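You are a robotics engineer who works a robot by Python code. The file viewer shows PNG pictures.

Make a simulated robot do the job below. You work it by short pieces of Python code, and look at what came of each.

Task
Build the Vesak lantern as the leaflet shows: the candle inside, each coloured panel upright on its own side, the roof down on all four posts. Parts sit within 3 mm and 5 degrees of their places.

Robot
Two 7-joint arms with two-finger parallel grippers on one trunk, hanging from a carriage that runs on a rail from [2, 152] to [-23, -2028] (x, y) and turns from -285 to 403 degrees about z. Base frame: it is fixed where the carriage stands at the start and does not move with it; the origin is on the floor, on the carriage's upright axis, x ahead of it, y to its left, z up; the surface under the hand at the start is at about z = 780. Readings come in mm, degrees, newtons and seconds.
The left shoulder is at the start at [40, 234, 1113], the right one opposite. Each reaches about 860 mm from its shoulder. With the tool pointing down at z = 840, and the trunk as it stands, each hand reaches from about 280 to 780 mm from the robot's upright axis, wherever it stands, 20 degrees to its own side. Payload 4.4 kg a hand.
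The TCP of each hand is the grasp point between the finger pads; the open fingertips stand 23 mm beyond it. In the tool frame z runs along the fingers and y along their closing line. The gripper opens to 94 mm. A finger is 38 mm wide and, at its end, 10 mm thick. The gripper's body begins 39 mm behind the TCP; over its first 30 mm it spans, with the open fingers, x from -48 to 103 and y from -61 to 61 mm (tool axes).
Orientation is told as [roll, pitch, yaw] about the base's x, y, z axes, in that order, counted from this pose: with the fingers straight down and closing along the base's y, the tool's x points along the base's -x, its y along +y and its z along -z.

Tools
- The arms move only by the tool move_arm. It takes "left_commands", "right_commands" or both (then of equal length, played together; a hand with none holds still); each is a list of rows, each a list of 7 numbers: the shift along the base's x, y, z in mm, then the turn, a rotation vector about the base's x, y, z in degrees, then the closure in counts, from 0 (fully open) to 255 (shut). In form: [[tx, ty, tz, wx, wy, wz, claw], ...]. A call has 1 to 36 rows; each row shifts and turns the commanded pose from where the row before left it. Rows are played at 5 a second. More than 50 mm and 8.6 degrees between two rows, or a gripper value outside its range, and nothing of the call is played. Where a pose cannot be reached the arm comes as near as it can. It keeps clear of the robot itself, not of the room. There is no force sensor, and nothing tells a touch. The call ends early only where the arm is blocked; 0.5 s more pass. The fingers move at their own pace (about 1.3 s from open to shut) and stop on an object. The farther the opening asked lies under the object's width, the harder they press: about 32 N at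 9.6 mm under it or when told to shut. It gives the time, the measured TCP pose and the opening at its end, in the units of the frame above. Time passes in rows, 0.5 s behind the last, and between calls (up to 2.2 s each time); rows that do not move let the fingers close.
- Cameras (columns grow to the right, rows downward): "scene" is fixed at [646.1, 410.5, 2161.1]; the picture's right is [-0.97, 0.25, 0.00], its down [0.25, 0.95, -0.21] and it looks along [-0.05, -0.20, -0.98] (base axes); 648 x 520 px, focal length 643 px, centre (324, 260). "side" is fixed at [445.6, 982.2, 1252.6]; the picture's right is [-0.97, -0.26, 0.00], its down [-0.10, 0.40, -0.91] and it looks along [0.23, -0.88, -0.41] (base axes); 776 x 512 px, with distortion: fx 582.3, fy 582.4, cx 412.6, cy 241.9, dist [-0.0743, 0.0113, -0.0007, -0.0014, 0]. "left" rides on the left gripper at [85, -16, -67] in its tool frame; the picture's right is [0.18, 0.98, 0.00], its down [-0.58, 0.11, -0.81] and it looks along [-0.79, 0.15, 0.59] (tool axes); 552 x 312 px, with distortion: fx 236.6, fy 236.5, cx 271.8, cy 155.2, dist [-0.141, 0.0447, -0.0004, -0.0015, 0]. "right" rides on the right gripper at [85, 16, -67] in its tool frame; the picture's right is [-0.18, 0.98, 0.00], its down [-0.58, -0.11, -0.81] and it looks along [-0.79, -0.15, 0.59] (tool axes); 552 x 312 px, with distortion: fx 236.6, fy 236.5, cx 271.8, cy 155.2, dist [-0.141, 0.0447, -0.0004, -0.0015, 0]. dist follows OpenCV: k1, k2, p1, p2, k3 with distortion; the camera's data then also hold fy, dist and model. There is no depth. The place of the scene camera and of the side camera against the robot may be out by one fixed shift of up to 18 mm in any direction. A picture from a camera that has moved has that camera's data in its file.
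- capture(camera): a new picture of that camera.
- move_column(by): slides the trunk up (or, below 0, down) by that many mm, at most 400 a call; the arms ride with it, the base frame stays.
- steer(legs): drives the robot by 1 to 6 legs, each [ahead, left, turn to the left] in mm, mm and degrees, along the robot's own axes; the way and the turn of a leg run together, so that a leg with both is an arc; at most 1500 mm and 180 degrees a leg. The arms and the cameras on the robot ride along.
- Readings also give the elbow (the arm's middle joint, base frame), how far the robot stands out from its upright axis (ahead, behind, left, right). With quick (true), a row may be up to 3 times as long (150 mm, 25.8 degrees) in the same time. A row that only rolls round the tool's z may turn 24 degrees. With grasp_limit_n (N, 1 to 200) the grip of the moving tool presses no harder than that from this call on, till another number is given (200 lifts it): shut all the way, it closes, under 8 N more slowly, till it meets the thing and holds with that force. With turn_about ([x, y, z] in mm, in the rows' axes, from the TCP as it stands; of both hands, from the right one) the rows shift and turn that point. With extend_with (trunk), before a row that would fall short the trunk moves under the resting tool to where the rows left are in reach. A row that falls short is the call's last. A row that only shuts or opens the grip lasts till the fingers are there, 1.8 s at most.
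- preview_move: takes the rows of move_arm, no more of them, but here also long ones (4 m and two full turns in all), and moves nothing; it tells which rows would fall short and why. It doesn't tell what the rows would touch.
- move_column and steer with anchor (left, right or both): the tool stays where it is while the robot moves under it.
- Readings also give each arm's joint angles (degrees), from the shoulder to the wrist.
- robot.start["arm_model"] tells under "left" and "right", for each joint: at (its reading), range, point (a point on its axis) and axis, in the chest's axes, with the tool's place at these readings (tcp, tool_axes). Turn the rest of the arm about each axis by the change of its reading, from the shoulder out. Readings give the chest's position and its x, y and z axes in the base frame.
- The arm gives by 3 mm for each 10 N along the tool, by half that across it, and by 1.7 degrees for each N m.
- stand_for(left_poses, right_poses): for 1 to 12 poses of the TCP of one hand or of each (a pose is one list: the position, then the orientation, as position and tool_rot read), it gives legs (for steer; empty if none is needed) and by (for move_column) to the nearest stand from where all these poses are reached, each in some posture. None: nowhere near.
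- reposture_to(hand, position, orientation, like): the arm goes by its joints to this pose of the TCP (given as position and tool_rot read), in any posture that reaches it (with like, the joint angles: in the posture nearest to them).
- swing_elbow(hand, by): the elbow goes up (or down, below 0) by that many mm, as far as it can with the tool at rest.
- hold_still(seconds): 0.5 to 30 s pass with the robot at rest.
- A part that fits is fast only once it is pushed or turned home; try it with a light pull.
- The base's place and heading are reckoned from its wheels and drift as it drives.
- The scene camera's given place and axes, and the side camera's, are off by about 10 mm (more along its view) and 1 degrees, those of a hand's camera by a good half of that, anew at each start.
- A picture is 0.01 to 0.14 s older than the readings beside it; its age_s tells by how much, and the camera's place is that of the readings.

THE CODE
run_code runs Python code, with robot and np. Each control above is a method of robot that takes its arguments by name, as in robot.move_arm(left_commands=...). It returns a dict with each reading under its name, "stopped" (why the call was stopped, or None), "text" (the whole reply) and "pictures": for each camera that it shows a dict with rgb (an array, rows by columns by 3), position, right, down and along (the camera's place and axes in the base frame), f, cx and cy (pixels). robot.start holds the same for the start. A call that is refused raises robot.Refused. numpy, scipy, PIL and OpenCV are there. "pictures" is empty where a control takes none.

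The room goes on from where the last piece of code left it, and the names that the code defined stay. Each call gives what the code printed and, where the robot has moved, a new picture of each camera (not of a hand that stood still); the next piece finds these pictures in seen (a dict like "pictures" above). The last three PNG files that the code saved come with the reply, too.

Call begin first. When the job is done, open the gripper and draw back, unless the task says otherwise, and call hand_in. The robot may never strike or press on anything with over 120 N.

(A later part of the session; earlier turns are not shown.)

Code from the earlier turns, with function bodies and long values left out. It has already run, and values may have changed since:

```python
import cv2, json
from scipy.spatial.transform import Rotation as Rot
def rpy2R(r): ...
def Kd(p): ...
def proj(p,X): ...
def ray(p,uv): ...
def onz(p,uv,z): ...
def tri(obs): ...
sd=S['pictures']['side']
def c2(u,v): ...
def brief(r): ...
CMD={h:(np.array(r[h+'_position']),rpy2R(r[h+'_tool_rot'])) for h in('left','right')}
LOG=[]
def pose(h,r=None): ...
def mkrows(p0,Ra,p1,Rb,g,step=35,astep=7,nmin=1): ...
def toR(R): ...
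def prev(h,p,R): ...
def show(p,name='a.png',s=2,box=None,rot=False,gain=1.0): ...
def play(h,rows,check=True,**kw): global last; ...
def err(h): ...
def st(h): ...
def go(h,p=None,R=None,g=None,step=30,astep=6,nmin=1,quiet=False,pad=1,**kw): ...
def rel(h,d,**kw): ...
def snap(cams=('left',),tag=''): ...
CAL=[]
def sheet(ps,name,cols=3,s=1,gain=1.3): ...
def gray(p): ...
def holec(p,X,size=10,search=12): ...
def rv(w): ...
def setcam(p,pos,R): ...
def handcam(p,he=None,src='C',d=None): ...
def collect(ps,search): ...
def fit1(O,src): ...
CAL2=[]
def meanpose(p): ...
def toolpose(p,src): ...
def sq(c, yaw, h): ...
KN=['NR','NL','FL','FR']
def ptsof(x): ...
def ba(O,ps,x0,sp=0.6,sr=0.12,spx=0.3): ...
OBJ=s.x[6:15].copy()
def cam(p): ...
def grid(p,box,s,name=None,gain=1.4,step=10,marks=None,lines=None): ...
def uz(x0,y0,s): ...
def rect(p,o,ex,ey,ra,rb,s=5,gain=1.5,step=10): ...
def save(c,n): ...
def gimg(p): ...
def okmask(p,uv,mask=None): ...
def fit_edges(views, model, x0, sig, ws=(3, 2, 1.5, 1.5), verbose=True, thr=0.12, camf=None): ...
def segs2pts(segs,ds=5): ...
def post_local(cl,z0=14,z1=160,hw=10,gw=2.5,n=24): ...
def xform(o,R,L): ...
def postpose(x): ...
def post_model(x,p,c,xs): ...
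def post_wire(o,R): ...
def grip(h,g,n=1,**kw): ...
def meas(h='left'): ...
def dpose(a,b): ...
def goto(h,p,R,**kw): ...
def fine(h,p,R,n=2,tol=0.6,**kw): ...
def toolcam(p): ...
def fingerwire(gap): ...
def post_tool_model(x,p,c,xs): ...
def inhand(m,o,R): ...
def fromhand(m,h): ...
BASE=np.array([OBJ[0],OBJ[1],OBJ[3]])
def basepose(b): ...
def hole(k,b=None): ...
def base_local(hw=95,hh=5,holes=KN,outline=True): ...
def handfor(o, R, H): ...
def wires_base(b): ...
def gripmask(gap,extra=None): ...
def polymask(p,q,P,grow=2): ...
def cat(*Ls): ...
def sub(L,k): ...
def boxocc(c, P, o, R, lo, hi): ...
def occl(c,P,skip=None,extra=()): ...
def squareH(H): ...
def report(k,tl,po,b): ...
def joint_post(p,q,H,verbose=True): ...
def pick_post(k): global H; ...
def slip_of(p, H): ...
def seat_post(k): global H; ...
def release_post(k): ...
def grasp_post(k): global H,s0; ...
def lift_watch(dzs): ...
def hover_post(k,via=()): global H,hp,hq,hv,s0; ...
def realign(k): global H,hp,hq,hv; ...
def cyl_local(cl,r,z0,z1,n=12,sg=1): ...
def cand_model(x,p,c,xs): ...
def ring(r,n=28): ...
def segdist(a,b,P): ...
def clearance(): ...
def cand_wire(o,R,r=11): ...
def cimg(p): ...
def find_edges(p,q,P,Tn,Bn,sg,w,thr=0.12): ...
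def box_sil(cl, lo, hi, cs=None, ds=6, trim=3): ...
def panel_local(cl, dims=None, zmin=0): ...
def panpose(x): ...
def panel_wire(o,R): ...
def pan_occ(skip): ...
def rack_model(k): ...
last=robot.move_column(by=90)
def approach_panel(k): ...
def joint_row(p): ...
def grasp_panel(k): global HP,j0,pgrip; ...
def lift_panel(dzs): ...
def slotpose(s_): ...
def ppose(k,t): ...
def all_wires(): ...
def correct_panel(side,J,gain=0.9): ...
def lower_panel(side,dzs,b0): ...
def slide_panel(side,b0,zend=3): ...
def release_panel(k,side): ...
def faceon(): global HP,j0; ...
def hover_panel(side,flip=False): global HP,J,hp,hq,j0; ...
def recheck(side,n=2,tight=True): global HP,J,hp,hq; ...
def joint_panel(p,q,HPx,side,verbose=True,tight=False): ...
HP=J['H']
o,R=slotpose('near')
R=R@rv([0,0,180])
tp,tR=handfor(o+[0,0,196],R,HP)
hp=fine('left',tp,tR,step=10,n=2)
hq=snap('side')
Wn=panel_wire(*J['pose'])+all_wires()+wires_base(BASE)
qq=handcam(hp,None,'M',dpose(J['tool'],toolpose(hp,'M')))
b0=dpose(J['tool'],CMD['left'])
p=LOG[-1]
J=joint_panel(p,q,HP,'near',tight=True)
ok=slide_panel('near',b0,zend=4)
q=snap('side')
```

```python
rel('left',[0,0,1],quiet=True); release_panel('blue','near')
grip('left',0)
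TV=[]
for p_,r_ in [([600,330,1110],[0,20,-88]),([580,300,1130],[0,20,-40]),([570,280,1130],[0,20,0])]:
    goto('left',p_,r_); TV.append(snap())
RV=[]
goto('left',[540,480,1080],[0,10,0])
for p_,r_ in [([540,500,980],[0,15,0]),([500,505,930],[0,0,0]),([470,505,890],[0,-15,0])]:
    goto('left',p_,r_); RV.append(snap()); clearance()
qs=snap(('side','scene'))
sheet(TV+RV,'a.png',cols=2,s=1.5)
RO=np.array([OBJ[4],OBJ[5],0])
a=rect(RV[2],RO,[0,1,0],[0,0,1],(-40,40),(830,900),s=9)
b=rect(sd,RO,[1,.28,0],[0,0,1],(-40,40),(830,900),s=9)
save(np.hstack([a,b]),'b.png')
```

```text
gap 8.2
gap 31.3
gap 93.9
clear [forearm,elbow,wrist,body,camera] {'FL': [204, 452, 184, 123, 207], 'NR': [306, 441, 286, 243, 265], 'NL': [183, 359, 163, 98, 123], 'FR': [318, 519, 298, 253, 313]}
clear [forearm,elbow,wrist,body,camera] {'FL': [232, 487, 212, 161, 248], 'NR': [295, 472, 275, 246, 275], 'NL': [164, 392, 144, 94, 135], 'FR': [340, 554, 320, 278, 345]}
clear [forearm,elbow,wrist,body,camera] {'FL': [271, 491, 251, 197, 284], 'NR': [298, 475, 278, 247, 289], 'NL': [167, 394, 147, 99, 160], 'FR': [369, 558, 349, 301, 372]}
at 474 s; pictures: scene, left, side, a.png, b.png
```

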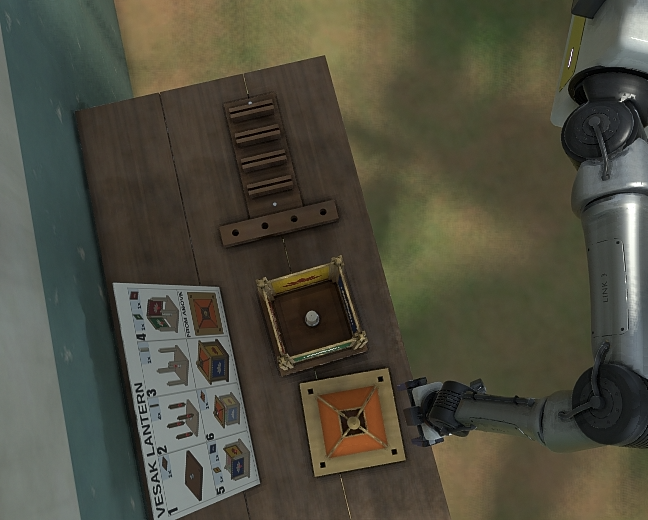

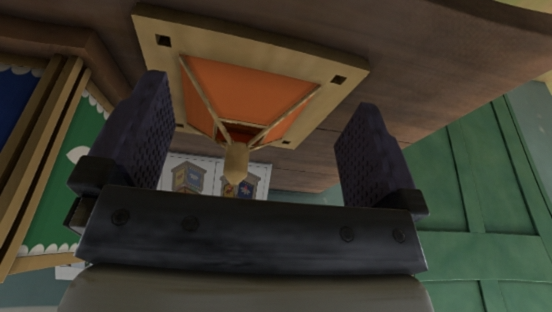

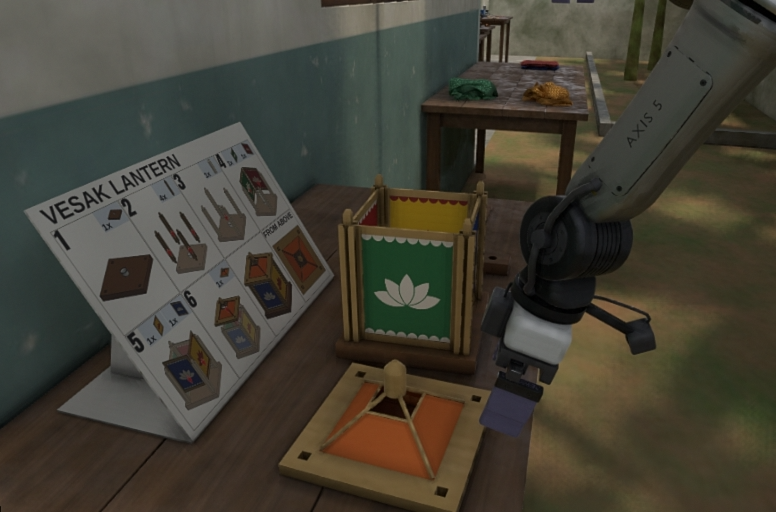

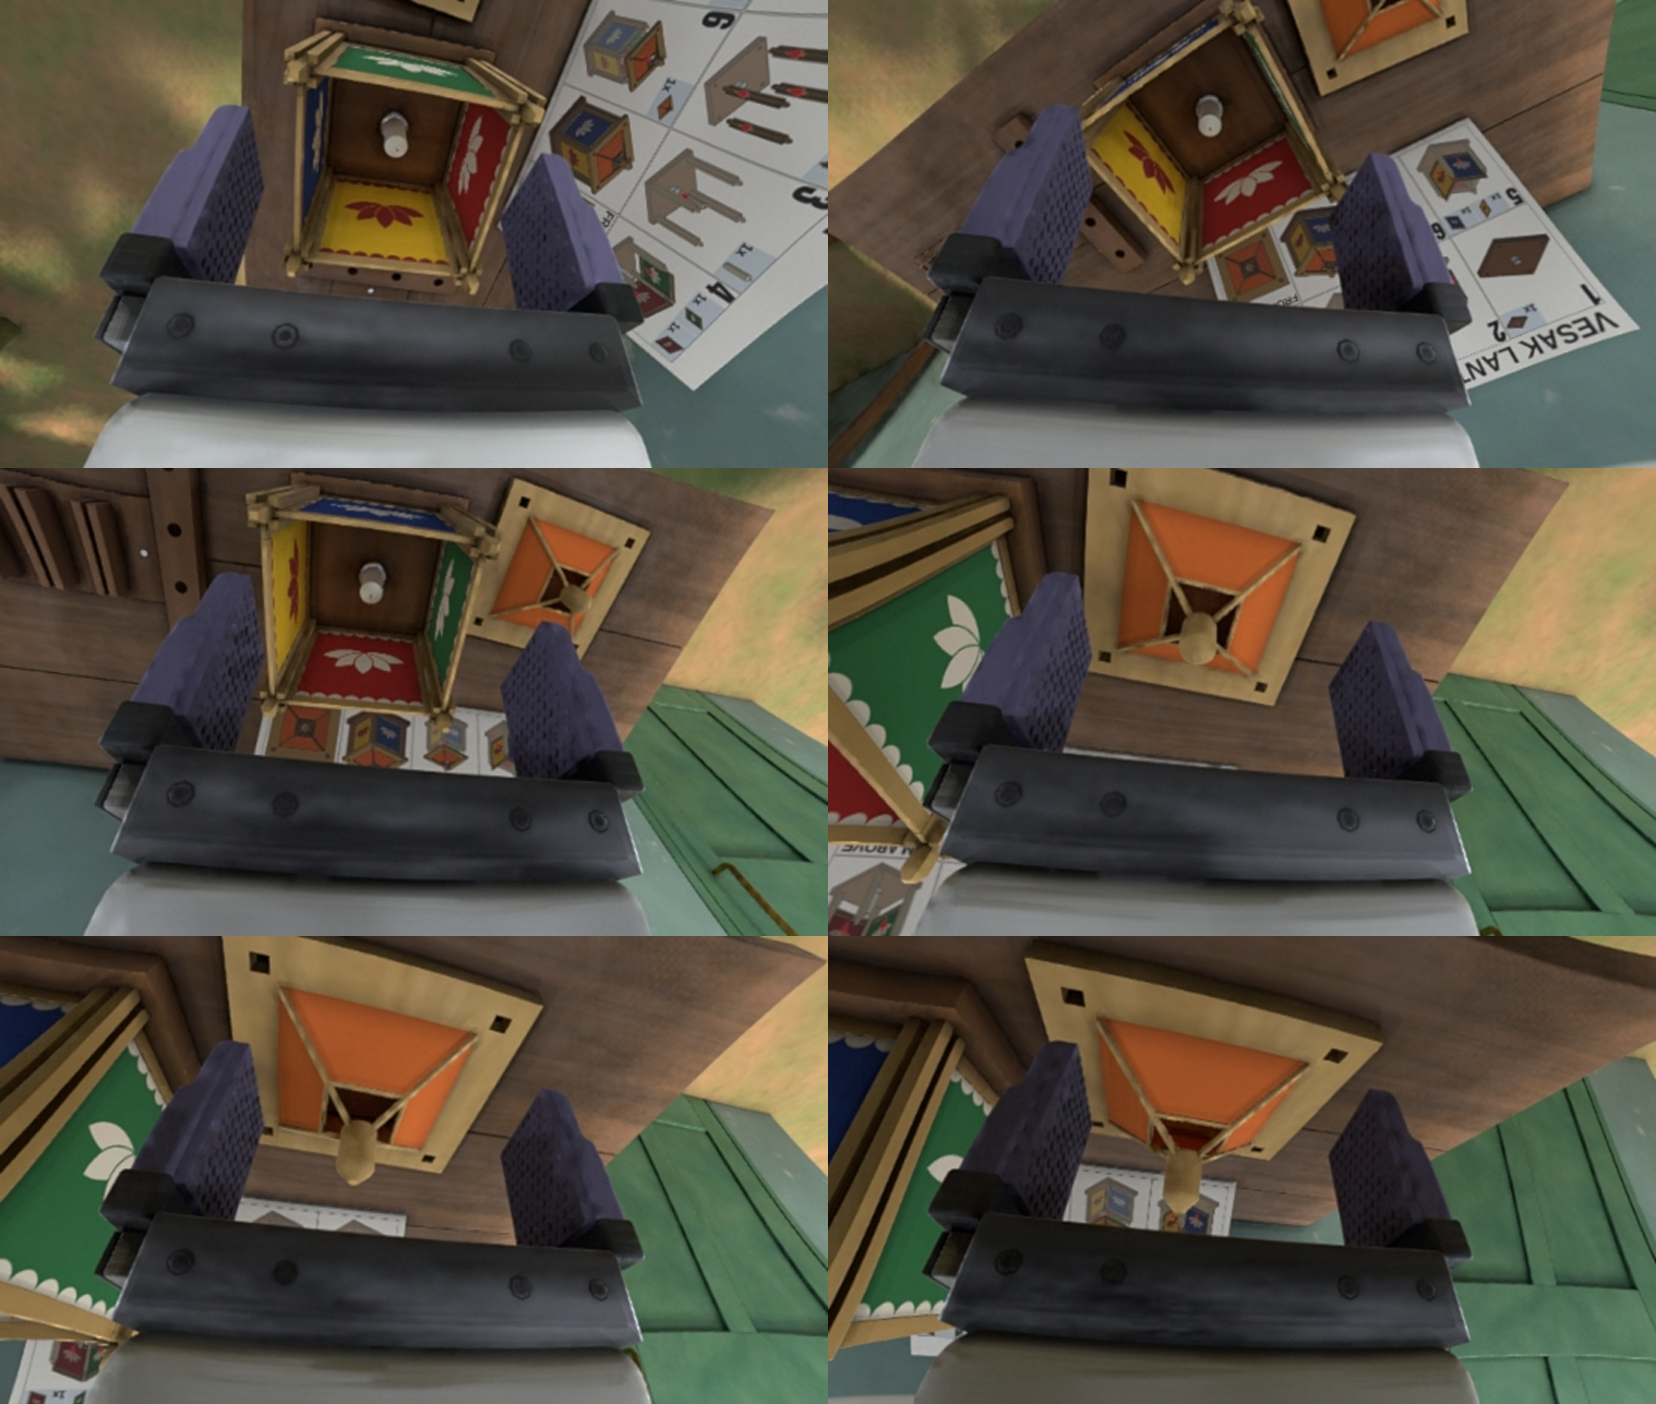

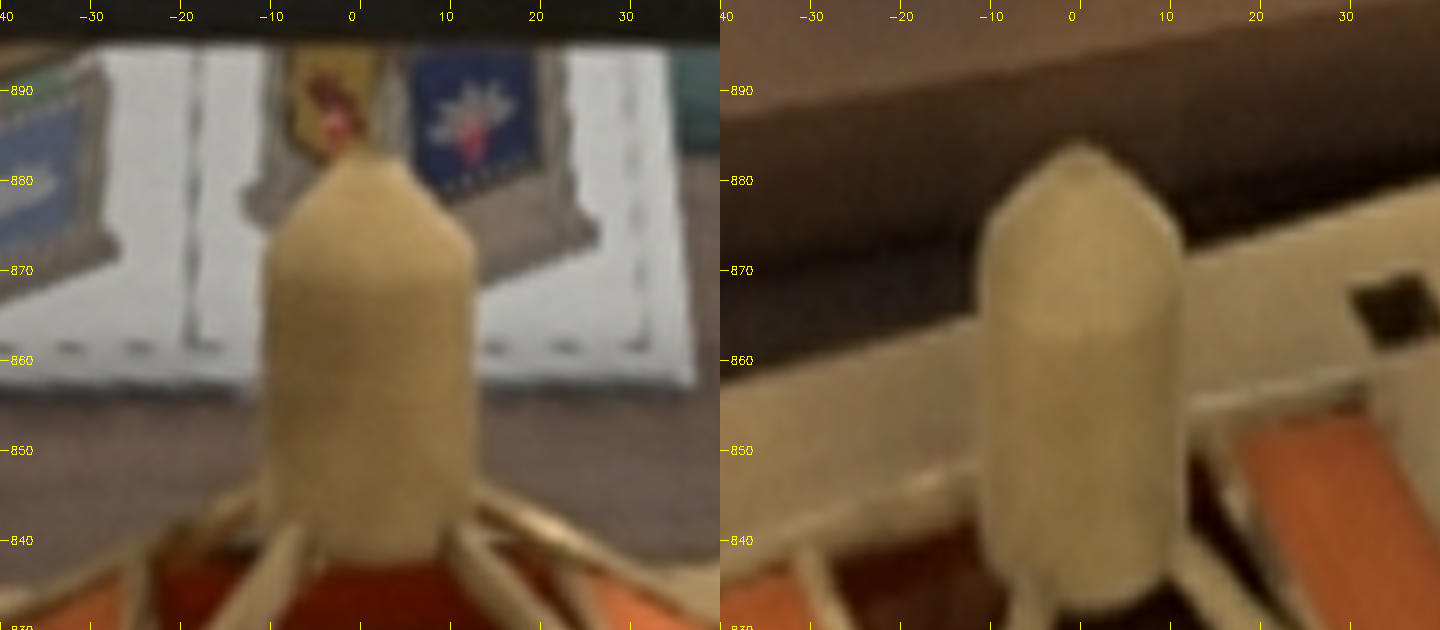

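```python
def roof_local(hw=95,hh=5,cl=None,th=14):
    # origin: centre of the frame's top face
    segs=[]; N=[np.array(v,float) for v in[(1,0,0),(0,1,0),(-1,0,0),(0,-1,0)]]; Hs=sq([0,0,0],0,75)
    for k in range(4):
        n=N[k];t=N[(k+1)%4]
        segs.append((n*hw-t*88,n*hw+t*88,-n,1,24))
        for h in Hs: segs.append((h+n*hh-t*2.2,h+n*hh+t*2.2,n,1,3))
    return segs2pts(segs)
def roof_self(c,P,o,R):
    v=np.ones(len(P),bool)
    for hw,z1 in[(62,6),(52,16),(40,26),(28,38),(14,90)]: v&=~boxocc(c,P,o,R,[-hw,-hw,0.5],[hw,hw,z1])
    return v
def roof_model(x,p,c,xs):
    o,R=np.array(xs[:3]),rv([0,0,xs[3]]); L=roof_local(xs[4],xs[5]); Pw=xform(o,R,L)[0]
    v=roof_self(c,Pw,o,R)
    if p.get('id',0)>300: v&=occl(c,Pw,extra=[(*basepose(BASE),[-85,-85,0],[85,85,175])])
    return xform(np.array(x[:3]),rv([0,0,x[3]]),sub(roof_local(x[4],x[5]),v))
RF=fit_edges(RV+[CAL[0],CAL[3],CAL[4],CAL2[0],CAL2[1],CAL2[2],CAL2[3],CAL2[7],sd,qs['scene']],roof_model,[OBJ[4],OBJ[5],794,OBJ[7],95,5],[2,2,2,1,3,1],ws=(4,2,1.5,1.2))
KB=fit_edges(RV[1:]+[CAL2[4],CAL2[5],sd],lambda x,p,c,xs:xform(np.array([x[0],x[1],780]),np.eye(3),cyl_local(c-np.array([xs[0],xs[1],780]),x[2],68,89,sg=0)),[RF[0],RF[1],11.5],[1,1,1])
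def roof_wire(o,R,th=14):
    hw=RF[4]; Ls=[]
    for z in(0,-th):
        c=np.array([[hw,hw,z],[hw,-hw,z],[-hw,-hw,z],[-hw,hw,z],[hw,hw,z]]); Ls.append(np.vstack([np.linspace(c[i],c[i+1],12) for i in range(4)]))
    for h in sq([0,0,0],0,75): Ls.append(h+RF[5]*np.array([[1,1,0],[1,-1,0],[-1,-1,0],[-1,1,0],[1,1,0]]))
    return [L@R.T+o for L in Ls]
grid(sd,(270,350,510,512),5,'a.png',lines=[proj(cam(sd),L) for L in roof_wire(RF[:3],rv([0,0,RF[3]]))],gain=1.6);
# refine the top views against the base and posts, then look at the peg tops
ims=[]
for v in(TV[0],TV[2]):
    ims.append(np.hstack([rect(v,hole(k)+[0,0,188],rv([0,0,BASE[2]])[:,0],rv([0,0,BASE[2]])[:,1],(-15,15),(-15,15),s=11,step=5,gain=1.8) for k in KN]))
img=np.vstack(ims)
for i in range(4):
    for j in range(2): cv2.drawMarker(img,(165+330*i,165+330*j),(0,255,255),cv2.MARKER_SQUARE,50,1)
save(img,'b.png')
```

```text
fit [592.13 495.3  793.87  -4.79  95.13   5.19] +- [0.04 0.04 0.05 0.02 0.03 0.04] [(343, 112, 0.2, -0.05), (344, 104, 0.4, 0.26), (345, 93, 0.29, 0.15), (5, 93, 0.2, -0.14), (8, 111, 0.09, -0.02), (9, 105, 0.12, 0.05), (17, 88, 0.1, 0.05), (18, 87, 0.16, 0.12), (19, 75, 0.14, -0.06), (20, 106, 0.12, -0.01), (24, 115, 0.14, 0.13), (None, 136, 0.16, -0.14), (347, 144, 0.12, 0.11)]
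fit [592.06 495.91  11.84] +- [0.15 0.12 0.08] [(344, 22, 0.4, -0.04), (345, 22, 0.44, -0.03), (21, 24, 0.25, 0.04), (22, 24, 0.09, 0.01), (None, 23, 0.64, 0.18)]
at 474 s; pictures: a.png, b.png
```

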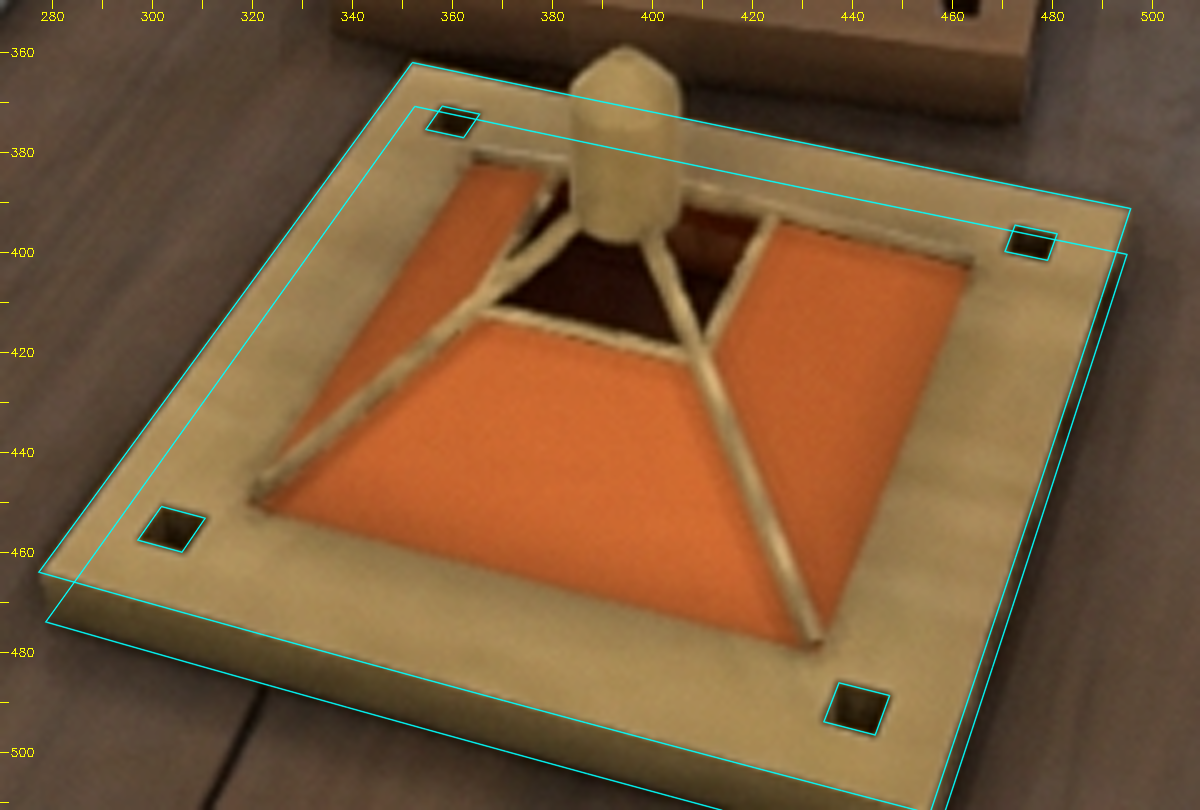

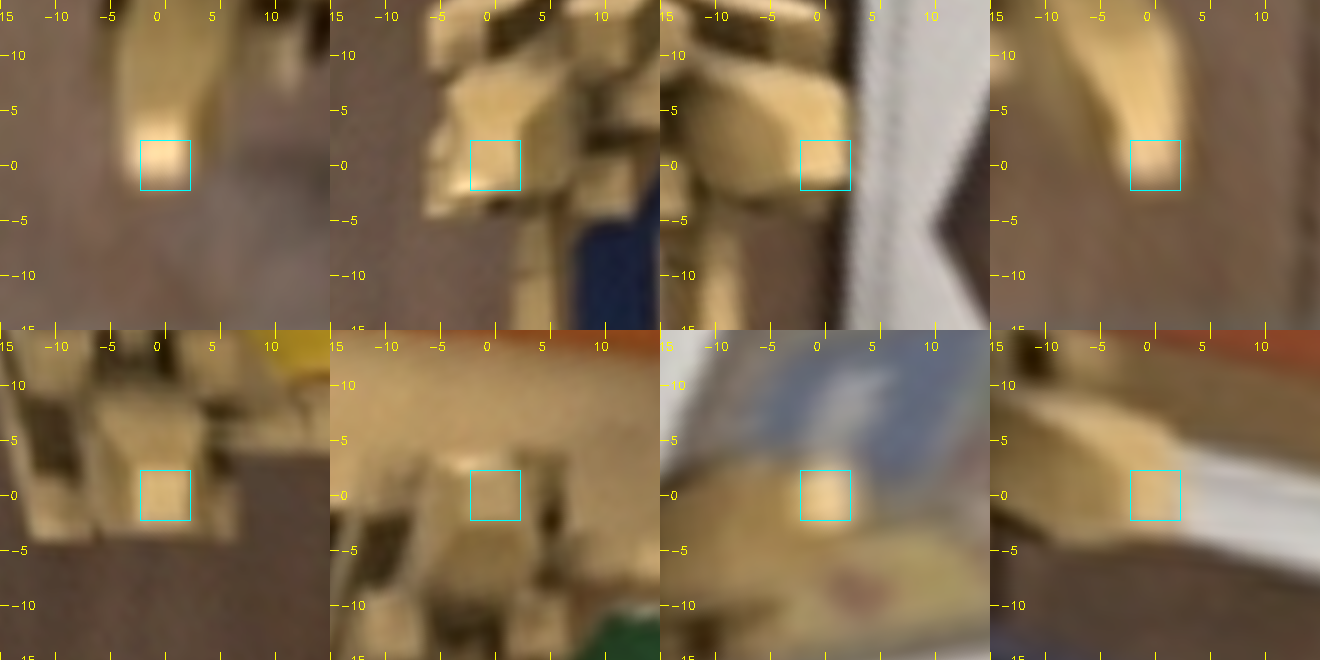

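```python
RR=rpy2R([0,0,RF[3]])
goto('left',[500,500,950],RR); grip('left',110); goto('left',[592.1,495.6,940],RR)
p=fine('left',[592.1,495.6,870.5],RR,step=10,n=2); clearance(); q=snap('side')
p['mask']=gripmask(last['left_finger_gap'])
x=fit_edges([p],lambda x,p,c,xs:xform(np.array([x[0],x[1],780]),np.eye(3),cyl_local(c-np.array([xs[0],xs[1],780]),x[2],70,89,sg=0)),KB,[.5,1,.3])
m=toolpose(p,'M'); print('knob in tool',m[1].T@(np.array([x[0],x[1],870])-m[0]))
Wr=roof_wire(RF[:3],rv([0,0,RF[3]]))
grid(p,(130,0,410,210),4,'a.png',lines=[proj(cam(p),L) for L in Wr],gain=1.8);
grid(q,(330,290,470,430),6,'b.png',gain=1.8);
```

```text
gap 53.8
at [592.5 494.5 869.7] [ 0.39  0.08 -4.74] off [ 0.39 -1.08 -0.77  0.4   0.05  0.06] n 2 J [ 44  88 -94  73 107 -43   3] gap 53.8
clear [forearm,elbow,wrist,body,camera] {'FL': [137, 365, 117, 85, 164], 'NR': [263, 359, 243, 234, 253], 'NL': [121, 273, 101, 83, 102], 'FR': [270, 434, 250, 228, 283]}
fit [592.05 495.39  11.91] +- [0.49 0.08 0.09] [(350, 23, 0.13, -0.0)]
knob in tool [ 0.51  0.83 -0.26]
at 481 s; pictures: scene, left, side, a.png, b.png
```

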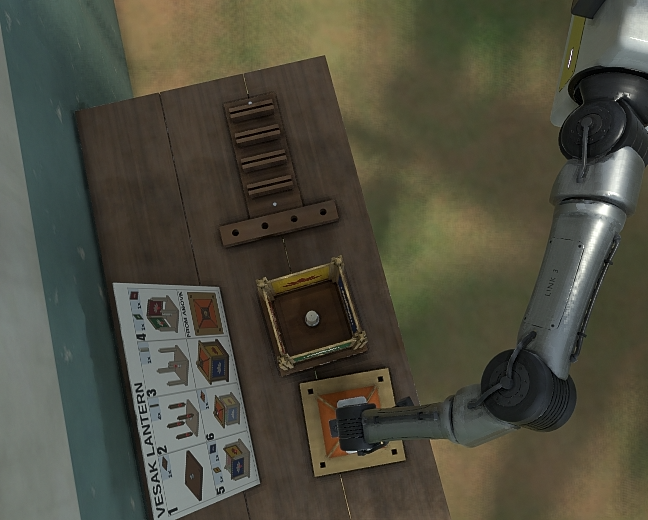

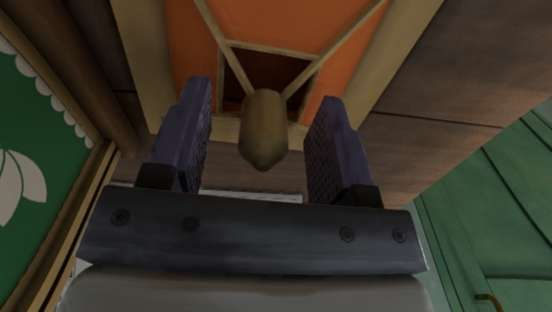

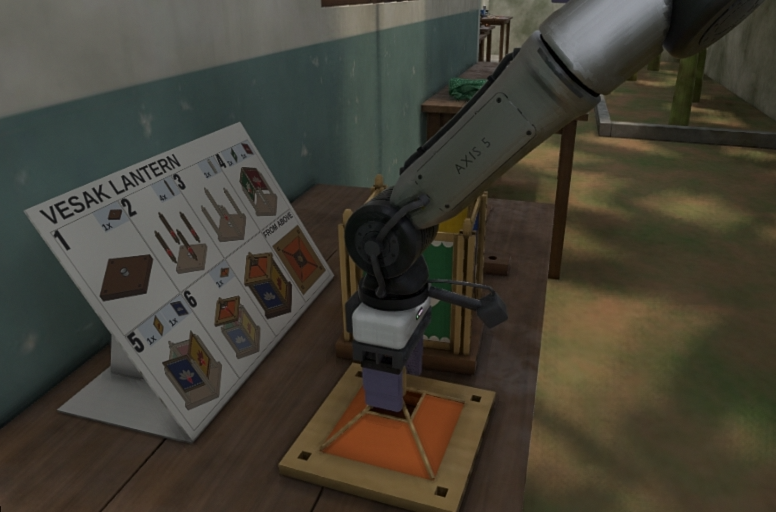

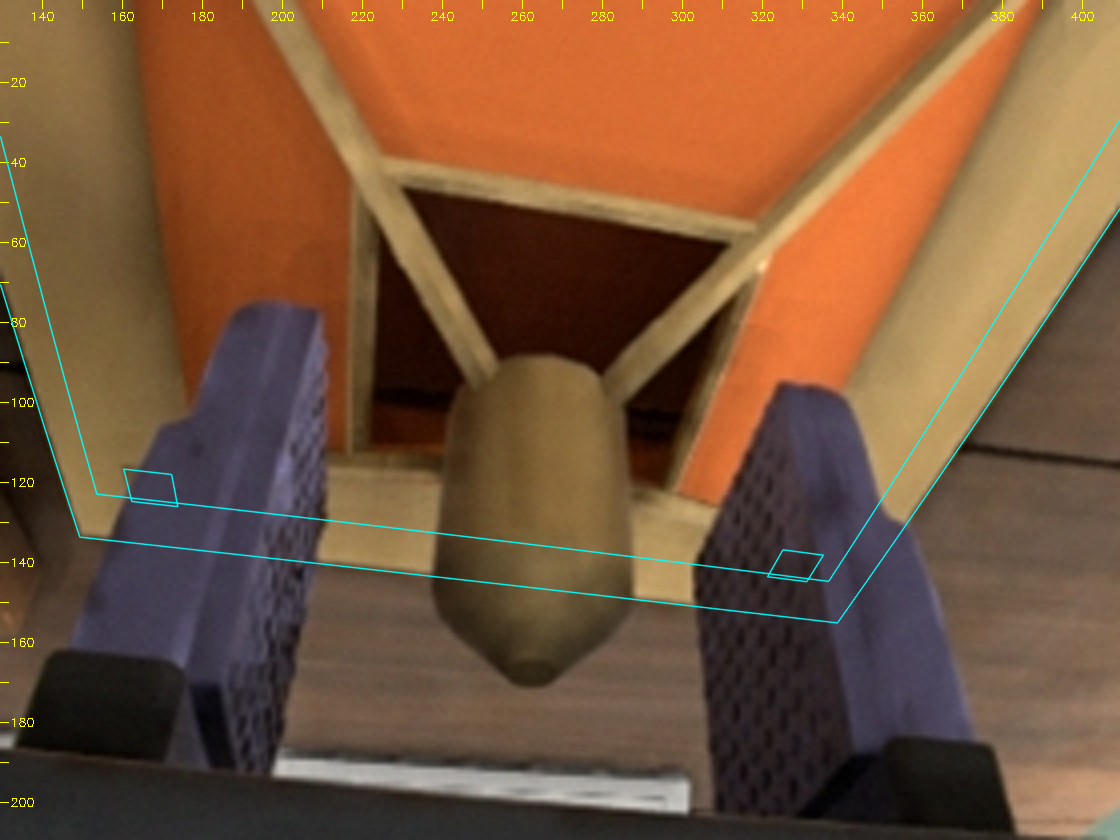

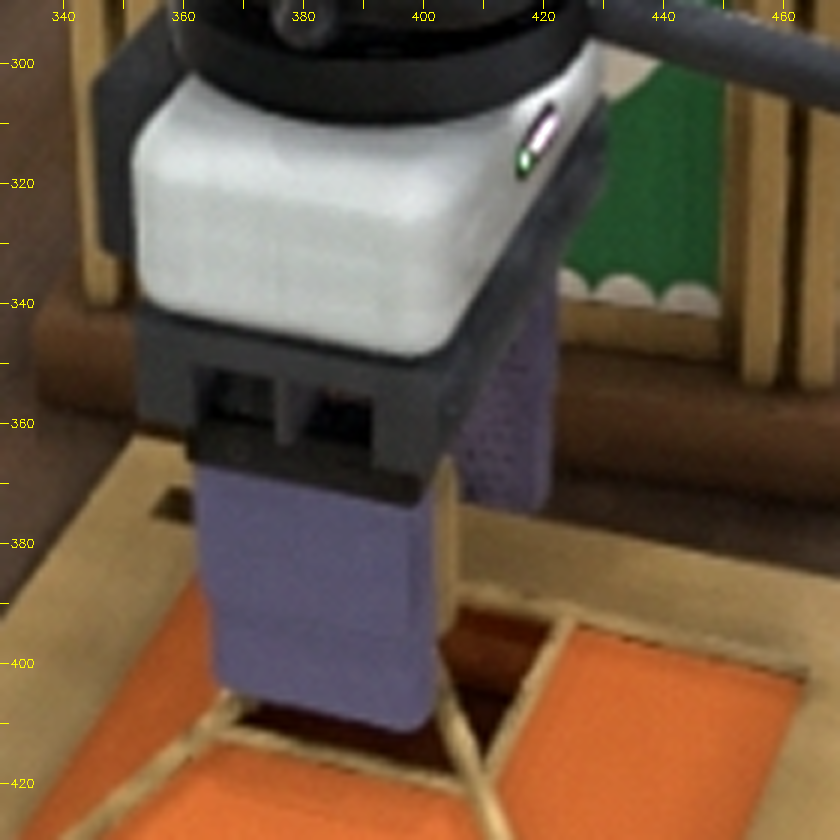

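```python
go('left',CMD['left'][0]+[0,0.7,0.3],rv([-0.25,0,0])@CMD['left'][1],quiet=True)
grip('left',178); grip('left',255,3)
pg,mg=meas(); HR=inhand(mg,np.array(RF[:3]),rv([0,0,RF[3]])); print(HR[0])
def joint_roof(p,q,HRx,verbose=True,tight=False,world=True):
    m0=toolpose(p,'M'); p['mask']=gripmask(25)
    def tool(x): return m0[0]+x[:3],rv(x[3:6])@m0[1]
    def rf(x):
        if tight: return fromhand(tool(x),HRx),HRx
        o,R=HRx; piv=o+R@[0,0,66]; Rn=R@rv(x[9:12]); o2=piv+R@x[6:9]-Rn@[0,0,66]
        return fromhand(tool(x),(o2,Rn)),(o2,Rn)
    def camf(v,x): return handcam(v,None,'M',x[:6]) if v is p else cam(v)
    def model(x,v,c,xs):
        o,R=rf(xs)[0]; tp,tR=tool(xs); L=roof_local(RF[4],RF[5]); Pw=xform(o,R,L)[0]; vis=roof_self(c,Pw,o,R)
        if v is not p:
            vis&=~boxocc(c,Pw,tp,tR,[-23,-32,-45],[23,32,27])&~boxocc(c,Pw,tp,tR,[-50,-62,-220],[105,62,-36])
            L=L[:3]+(np.where(np.abs(L[0][:,:2]).max(1)>90,0,L[3]),)
        else: L=L[:3]+(np.where(np.abs(L[0][:,:2]).max(1)>90,0,L[3]),)
        return xform(*rf(x)[0],sub(L,vis))
    x=fit_edges([p,q],model,np.zeros(12),[.35,.35,.35,.1,.1,.1,.7,.5,.7,.7,.7,.7],ws=(3,2,1.5,1.2),camf=camf,verbose=verbose)
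    (o,R),Hn=rf(x); so,sR=basepose(BASE)
    e=sR.T@(o-14*R[:,2]-so-[0,0,170]); w=Rot.from_matrix(sR.T@R).as_rotvec(degrees=True)
    print('underside centre vs seat',e,'rot',w)
    return dict(e=e,w=w,H=Hn,pose=rf(x)[0],tool=tool(x))
def showroof(p,q,J,box):
    Wr=roof_wire(*J['pose']); qq=handcam(p,None,'M',dpose(J['tool'],toolpose(p,'M')))
    grid(p,(90,0,450,210),3.5,'a.png',lines=[proj(qq,L) for L in Wr],gain=1.8)
    grid(q,box,5,'b.png',lines=[proj(cam(q),L) for L in Wr],gain=1.8)
rel('left',[0,0,6],step=3); rel('left',[0,0,24],step=8)
p=snap(); q=snap('side'); J=joint_roof(p,q,HR); print(HR[0],J['H'][0]); showroof(p,q,J,(265,320,510,512))
```

```text
gap 28.7
gap 23.3
[ 0.44 -0.77 76.04]
left cmd [592.8 498.8 875.2] [ 0.2  0.2 -4.5] err [-2.2 -2.5 -0.  -0.4 -0.  -0.2] gap 23.3 J [ 45  89 -93  74 107 -44   2] elb [ 360  493 1270] cz 1295.1
left cmd [592.8 498.8 899.2] [ 0.2  0.2 -4.5] err [ 0.3 -1.   2.3 -0.4 -0.  -0.2] gap 23.3 J [ 46  92 -91  77 105 -46   4] elb [ 348  502 1282] cz 1295.1
fit [ 0.03 -2.52 -1.54 -0.03 -0.    0.03  0.09  0.96 -0.42  0.01 -0.01 -0.04] +- [0.27 0.59 0.43 0.1  0.09 0.09 0.29 0.3  0.12 0.13 0.1  0.09] [(353, 52, 0.04, -0.03), (354, 109, 0.12, -0.1)]
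underside centre vs seat [ -20.03  223.92 -162.54] rot [-0.05  0.   -6.57]
[ 0.44 -0.77 76.04] [ 0.32  0.2  76.46]
at 486 s; pictures: scene, left, side, a.png, b.png
```

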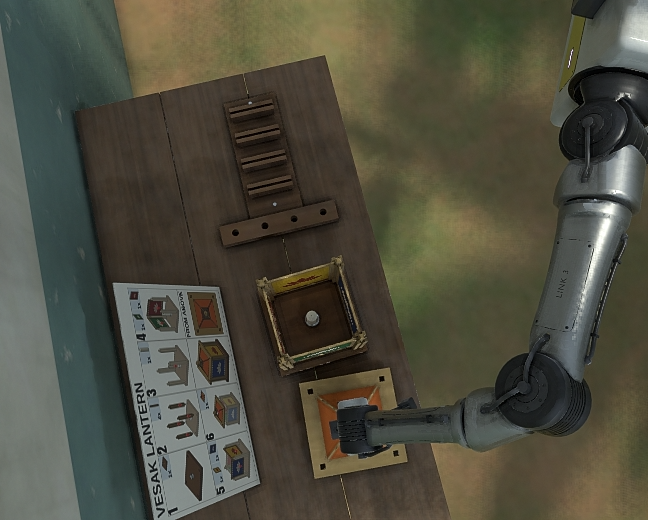

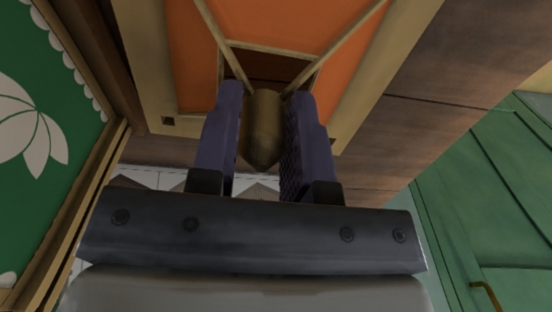

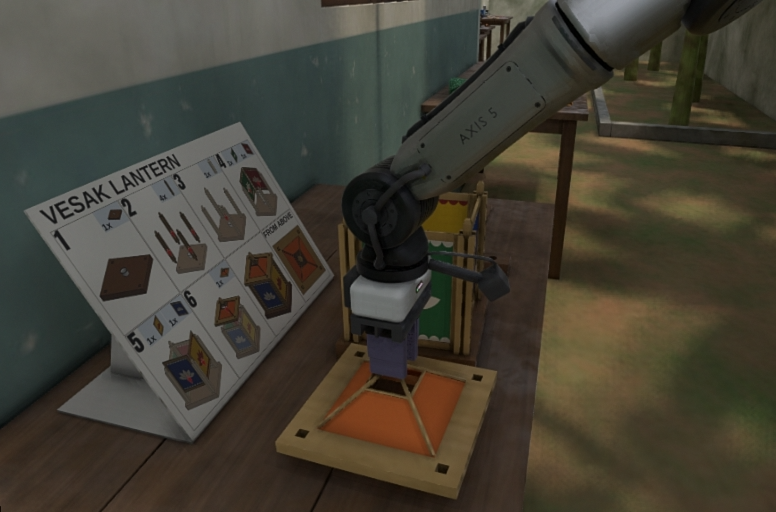

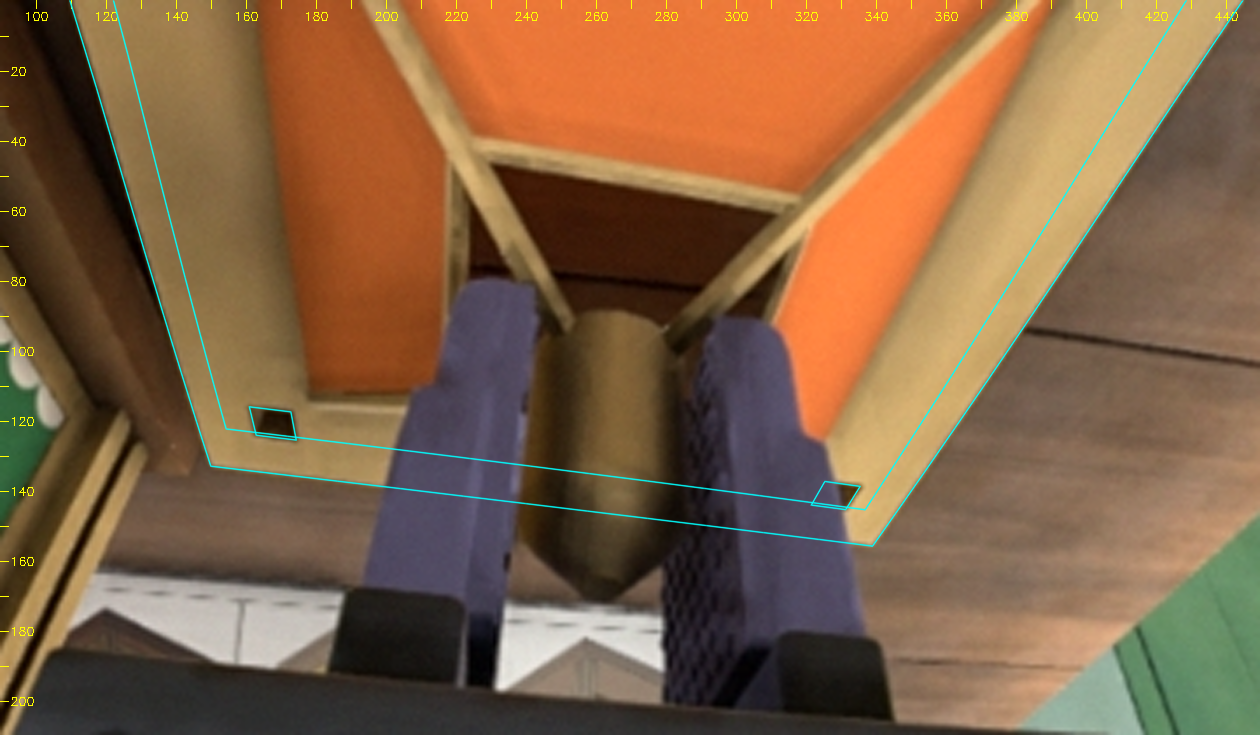

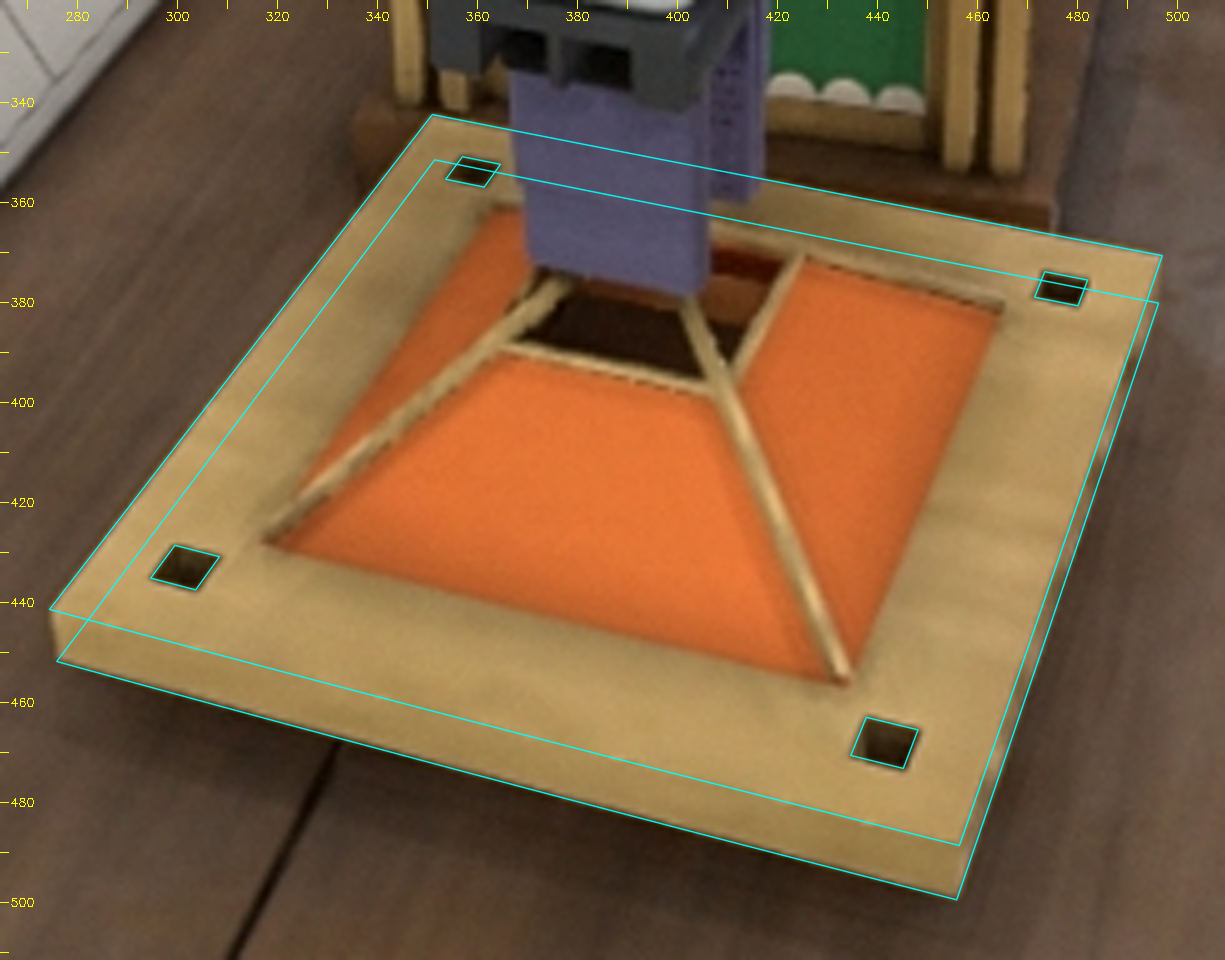

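```python
HR=J['H']
def joint_roof(p,qs_,HRx,verbose=True,tight=False):
    m0=toolpose(p,'M'); p['mask']=gripmask(25); el=np.array(last['left_elbow'])
    def tool(x): return m0[0]+x[:3],rv(x[3:6])@m0[1]
    def rf(x):
        if tight: return fromhand(tool(x),HRx),HRx
        o,R=HRx; piv=o+R@[0,0,66]; Rn=R@rv(x[9:12]); o2=piv+R@x[6:9]-Rn@[0,0,66]
        return fromhand(tool(x),(o2,Rn)),(o2,Rn)
    def camf(v,x): return handcam(v,None,'M',x[:6]) if v is p else cam(v)
    def model(x,v,c,xs):
        o,R=rf(xs)[0]; tp,tR=tool(xs); L=roof_local(RF[4],RF[5]); Pw=xform(o,R,L)[0]; vis=roof_self(c,Pw,o,R)
        if v is not p:
            vis&=~boxocc(c,Pw,tp,tR,[-23,-32,-45],[23,32,27])&~boxocc(c,Pw,tp,tR,[-52,-62,-220],[45,62,-36])&~boxocc(c,Pw,tp,tR,[40,-42,-125],[108,12,-36])
            wr=tp-162*tR[:,2]; u=el-wr; ln=np.linalg.norm(u); u/=ln; a=np.cross(u,[0,0,1]); a/=np.linalg.norm(a)
            vis&=~boxocc(c,Pw,wr,np.c_[u,a,np.cross(u,a)],[-50,-52,-52],[ln+70,52,52])
        L=L[:3]+(np.where(np.abs(L[0][:,:2]).max(1)>90,0,L[3]),)
        return xform(*rf(x)[0],sub(L,vis))
    x=fit_edges([p]+list(qs_),model,np.zeros(12),[.4,.4,.4,.1,.1,.1,.3,.3,.3,.3,.3,.3],ws=(2.5,1.5,1.2,1.2),camf=camf,verbose=verbose)
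    (o,R),Hn=rf(x); so,sR=basepose(BASE)
    e=sR.T@(o-14*R[:,2]-so-[0,0,170]); w=Rot.from_matrix(sR.T@R).as_rotvec(degrees=True)
    o2,R2=fromhand(m0,Hn)
    print('underside centre vs seat',e,'rot',w,'| by readings',sR.T@(o2-14*R2[:,2]-so-[0,0,170]))
    return dict(e=e,w=w,H=Hn,pose=rf(x)[0],tool=tool(x))
rel('left',[0,5,212],step=20)
so,sR=basepose(BASE)
tp,tR=handfor(so+[0,0,184+48],sR,HR); goto('left',tp,tR,step=20)
p=snap(); qq=snap(('side','scene')); J=joint_roof(p,qq.values(),HR); HR=J['H']
assert np.abs(J['e'][:2]).max()<5 and J['e'][2]>42 and np.abs(J['w']).max()<2
tp,tR=handfor(so+[0,0,184+25],sR,HR); p=fine('left',tp,tR,step=8,n=2)
qq=snap(('side','scene')); J=joint_roof(p,qq.values(),HR); showroof(p,qq['side'],J,(310,100,520,260))
grid(qq['scene'],(240,240,390,390),6,'c.png',lines=[proj(cam(qq['scene']),L) for L in roof_wire(*J['pose'])],gain=1.5);
```

```text
left cmd [ 592.8  503.8 1111.2] [ 0.2  0.2 -4.5] err [-1.9 -1.7  0.9 -0.4 -0.1 -0.2] gap 23.3 J [ 60 108 -76  89  99 -76   7] elb [ 273  534 1349] cz 1299.3
fit [-0.72 -3.22 -0.69 -0.04  0.01  0.01 -0.02  0.21 -0.13 -0.09 -0.   -0.05] +- [0.29 0.31 0.17 0.1  0.08 0.08 0.25 0.26 0.12 0.11 0.09 0.08] [(355, 51, 0.12, -0.02), (356, 122, 0.17, -0.01), (357, 72, 0.21, -0.21)]
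underside centre vs seat [-0.82  0.16 46.53] rot [-0.4   0.14 -0.28] | by readings [ 0.02  3.42 47.23]
at [ 620.3  270.5 1088.1] [0.02 0.26 2.03] off [ 0.2  -0.1   0.47  0.01  0.09  0.1 ] n 1 J [ 58  88 -65 104  87 -84  49] gap 23.3
fit [-0.03 -2.38 -0.91 -0.01  0.01  0.03  0.02  0.02 -0.02  0.   -0.04  0.  ] +- [0.23 0.26 0.17 0.08 0.08 0.09 0.22 0.19 0.11 0.09 0.09 0.08] [(359, 50, 0.07, -0.02), (360, 117, 0.15, -0.01), (361, 74, 0.17, -0.06)]
underside centre vs seat [ 0.01 -2.45 24.54] rot [0.01 0.06 0.13] | by readings [ 0.13 -0.06 25.45]
at 493 s; pictures: scene, left, side, a.png, b.png, c.png
```

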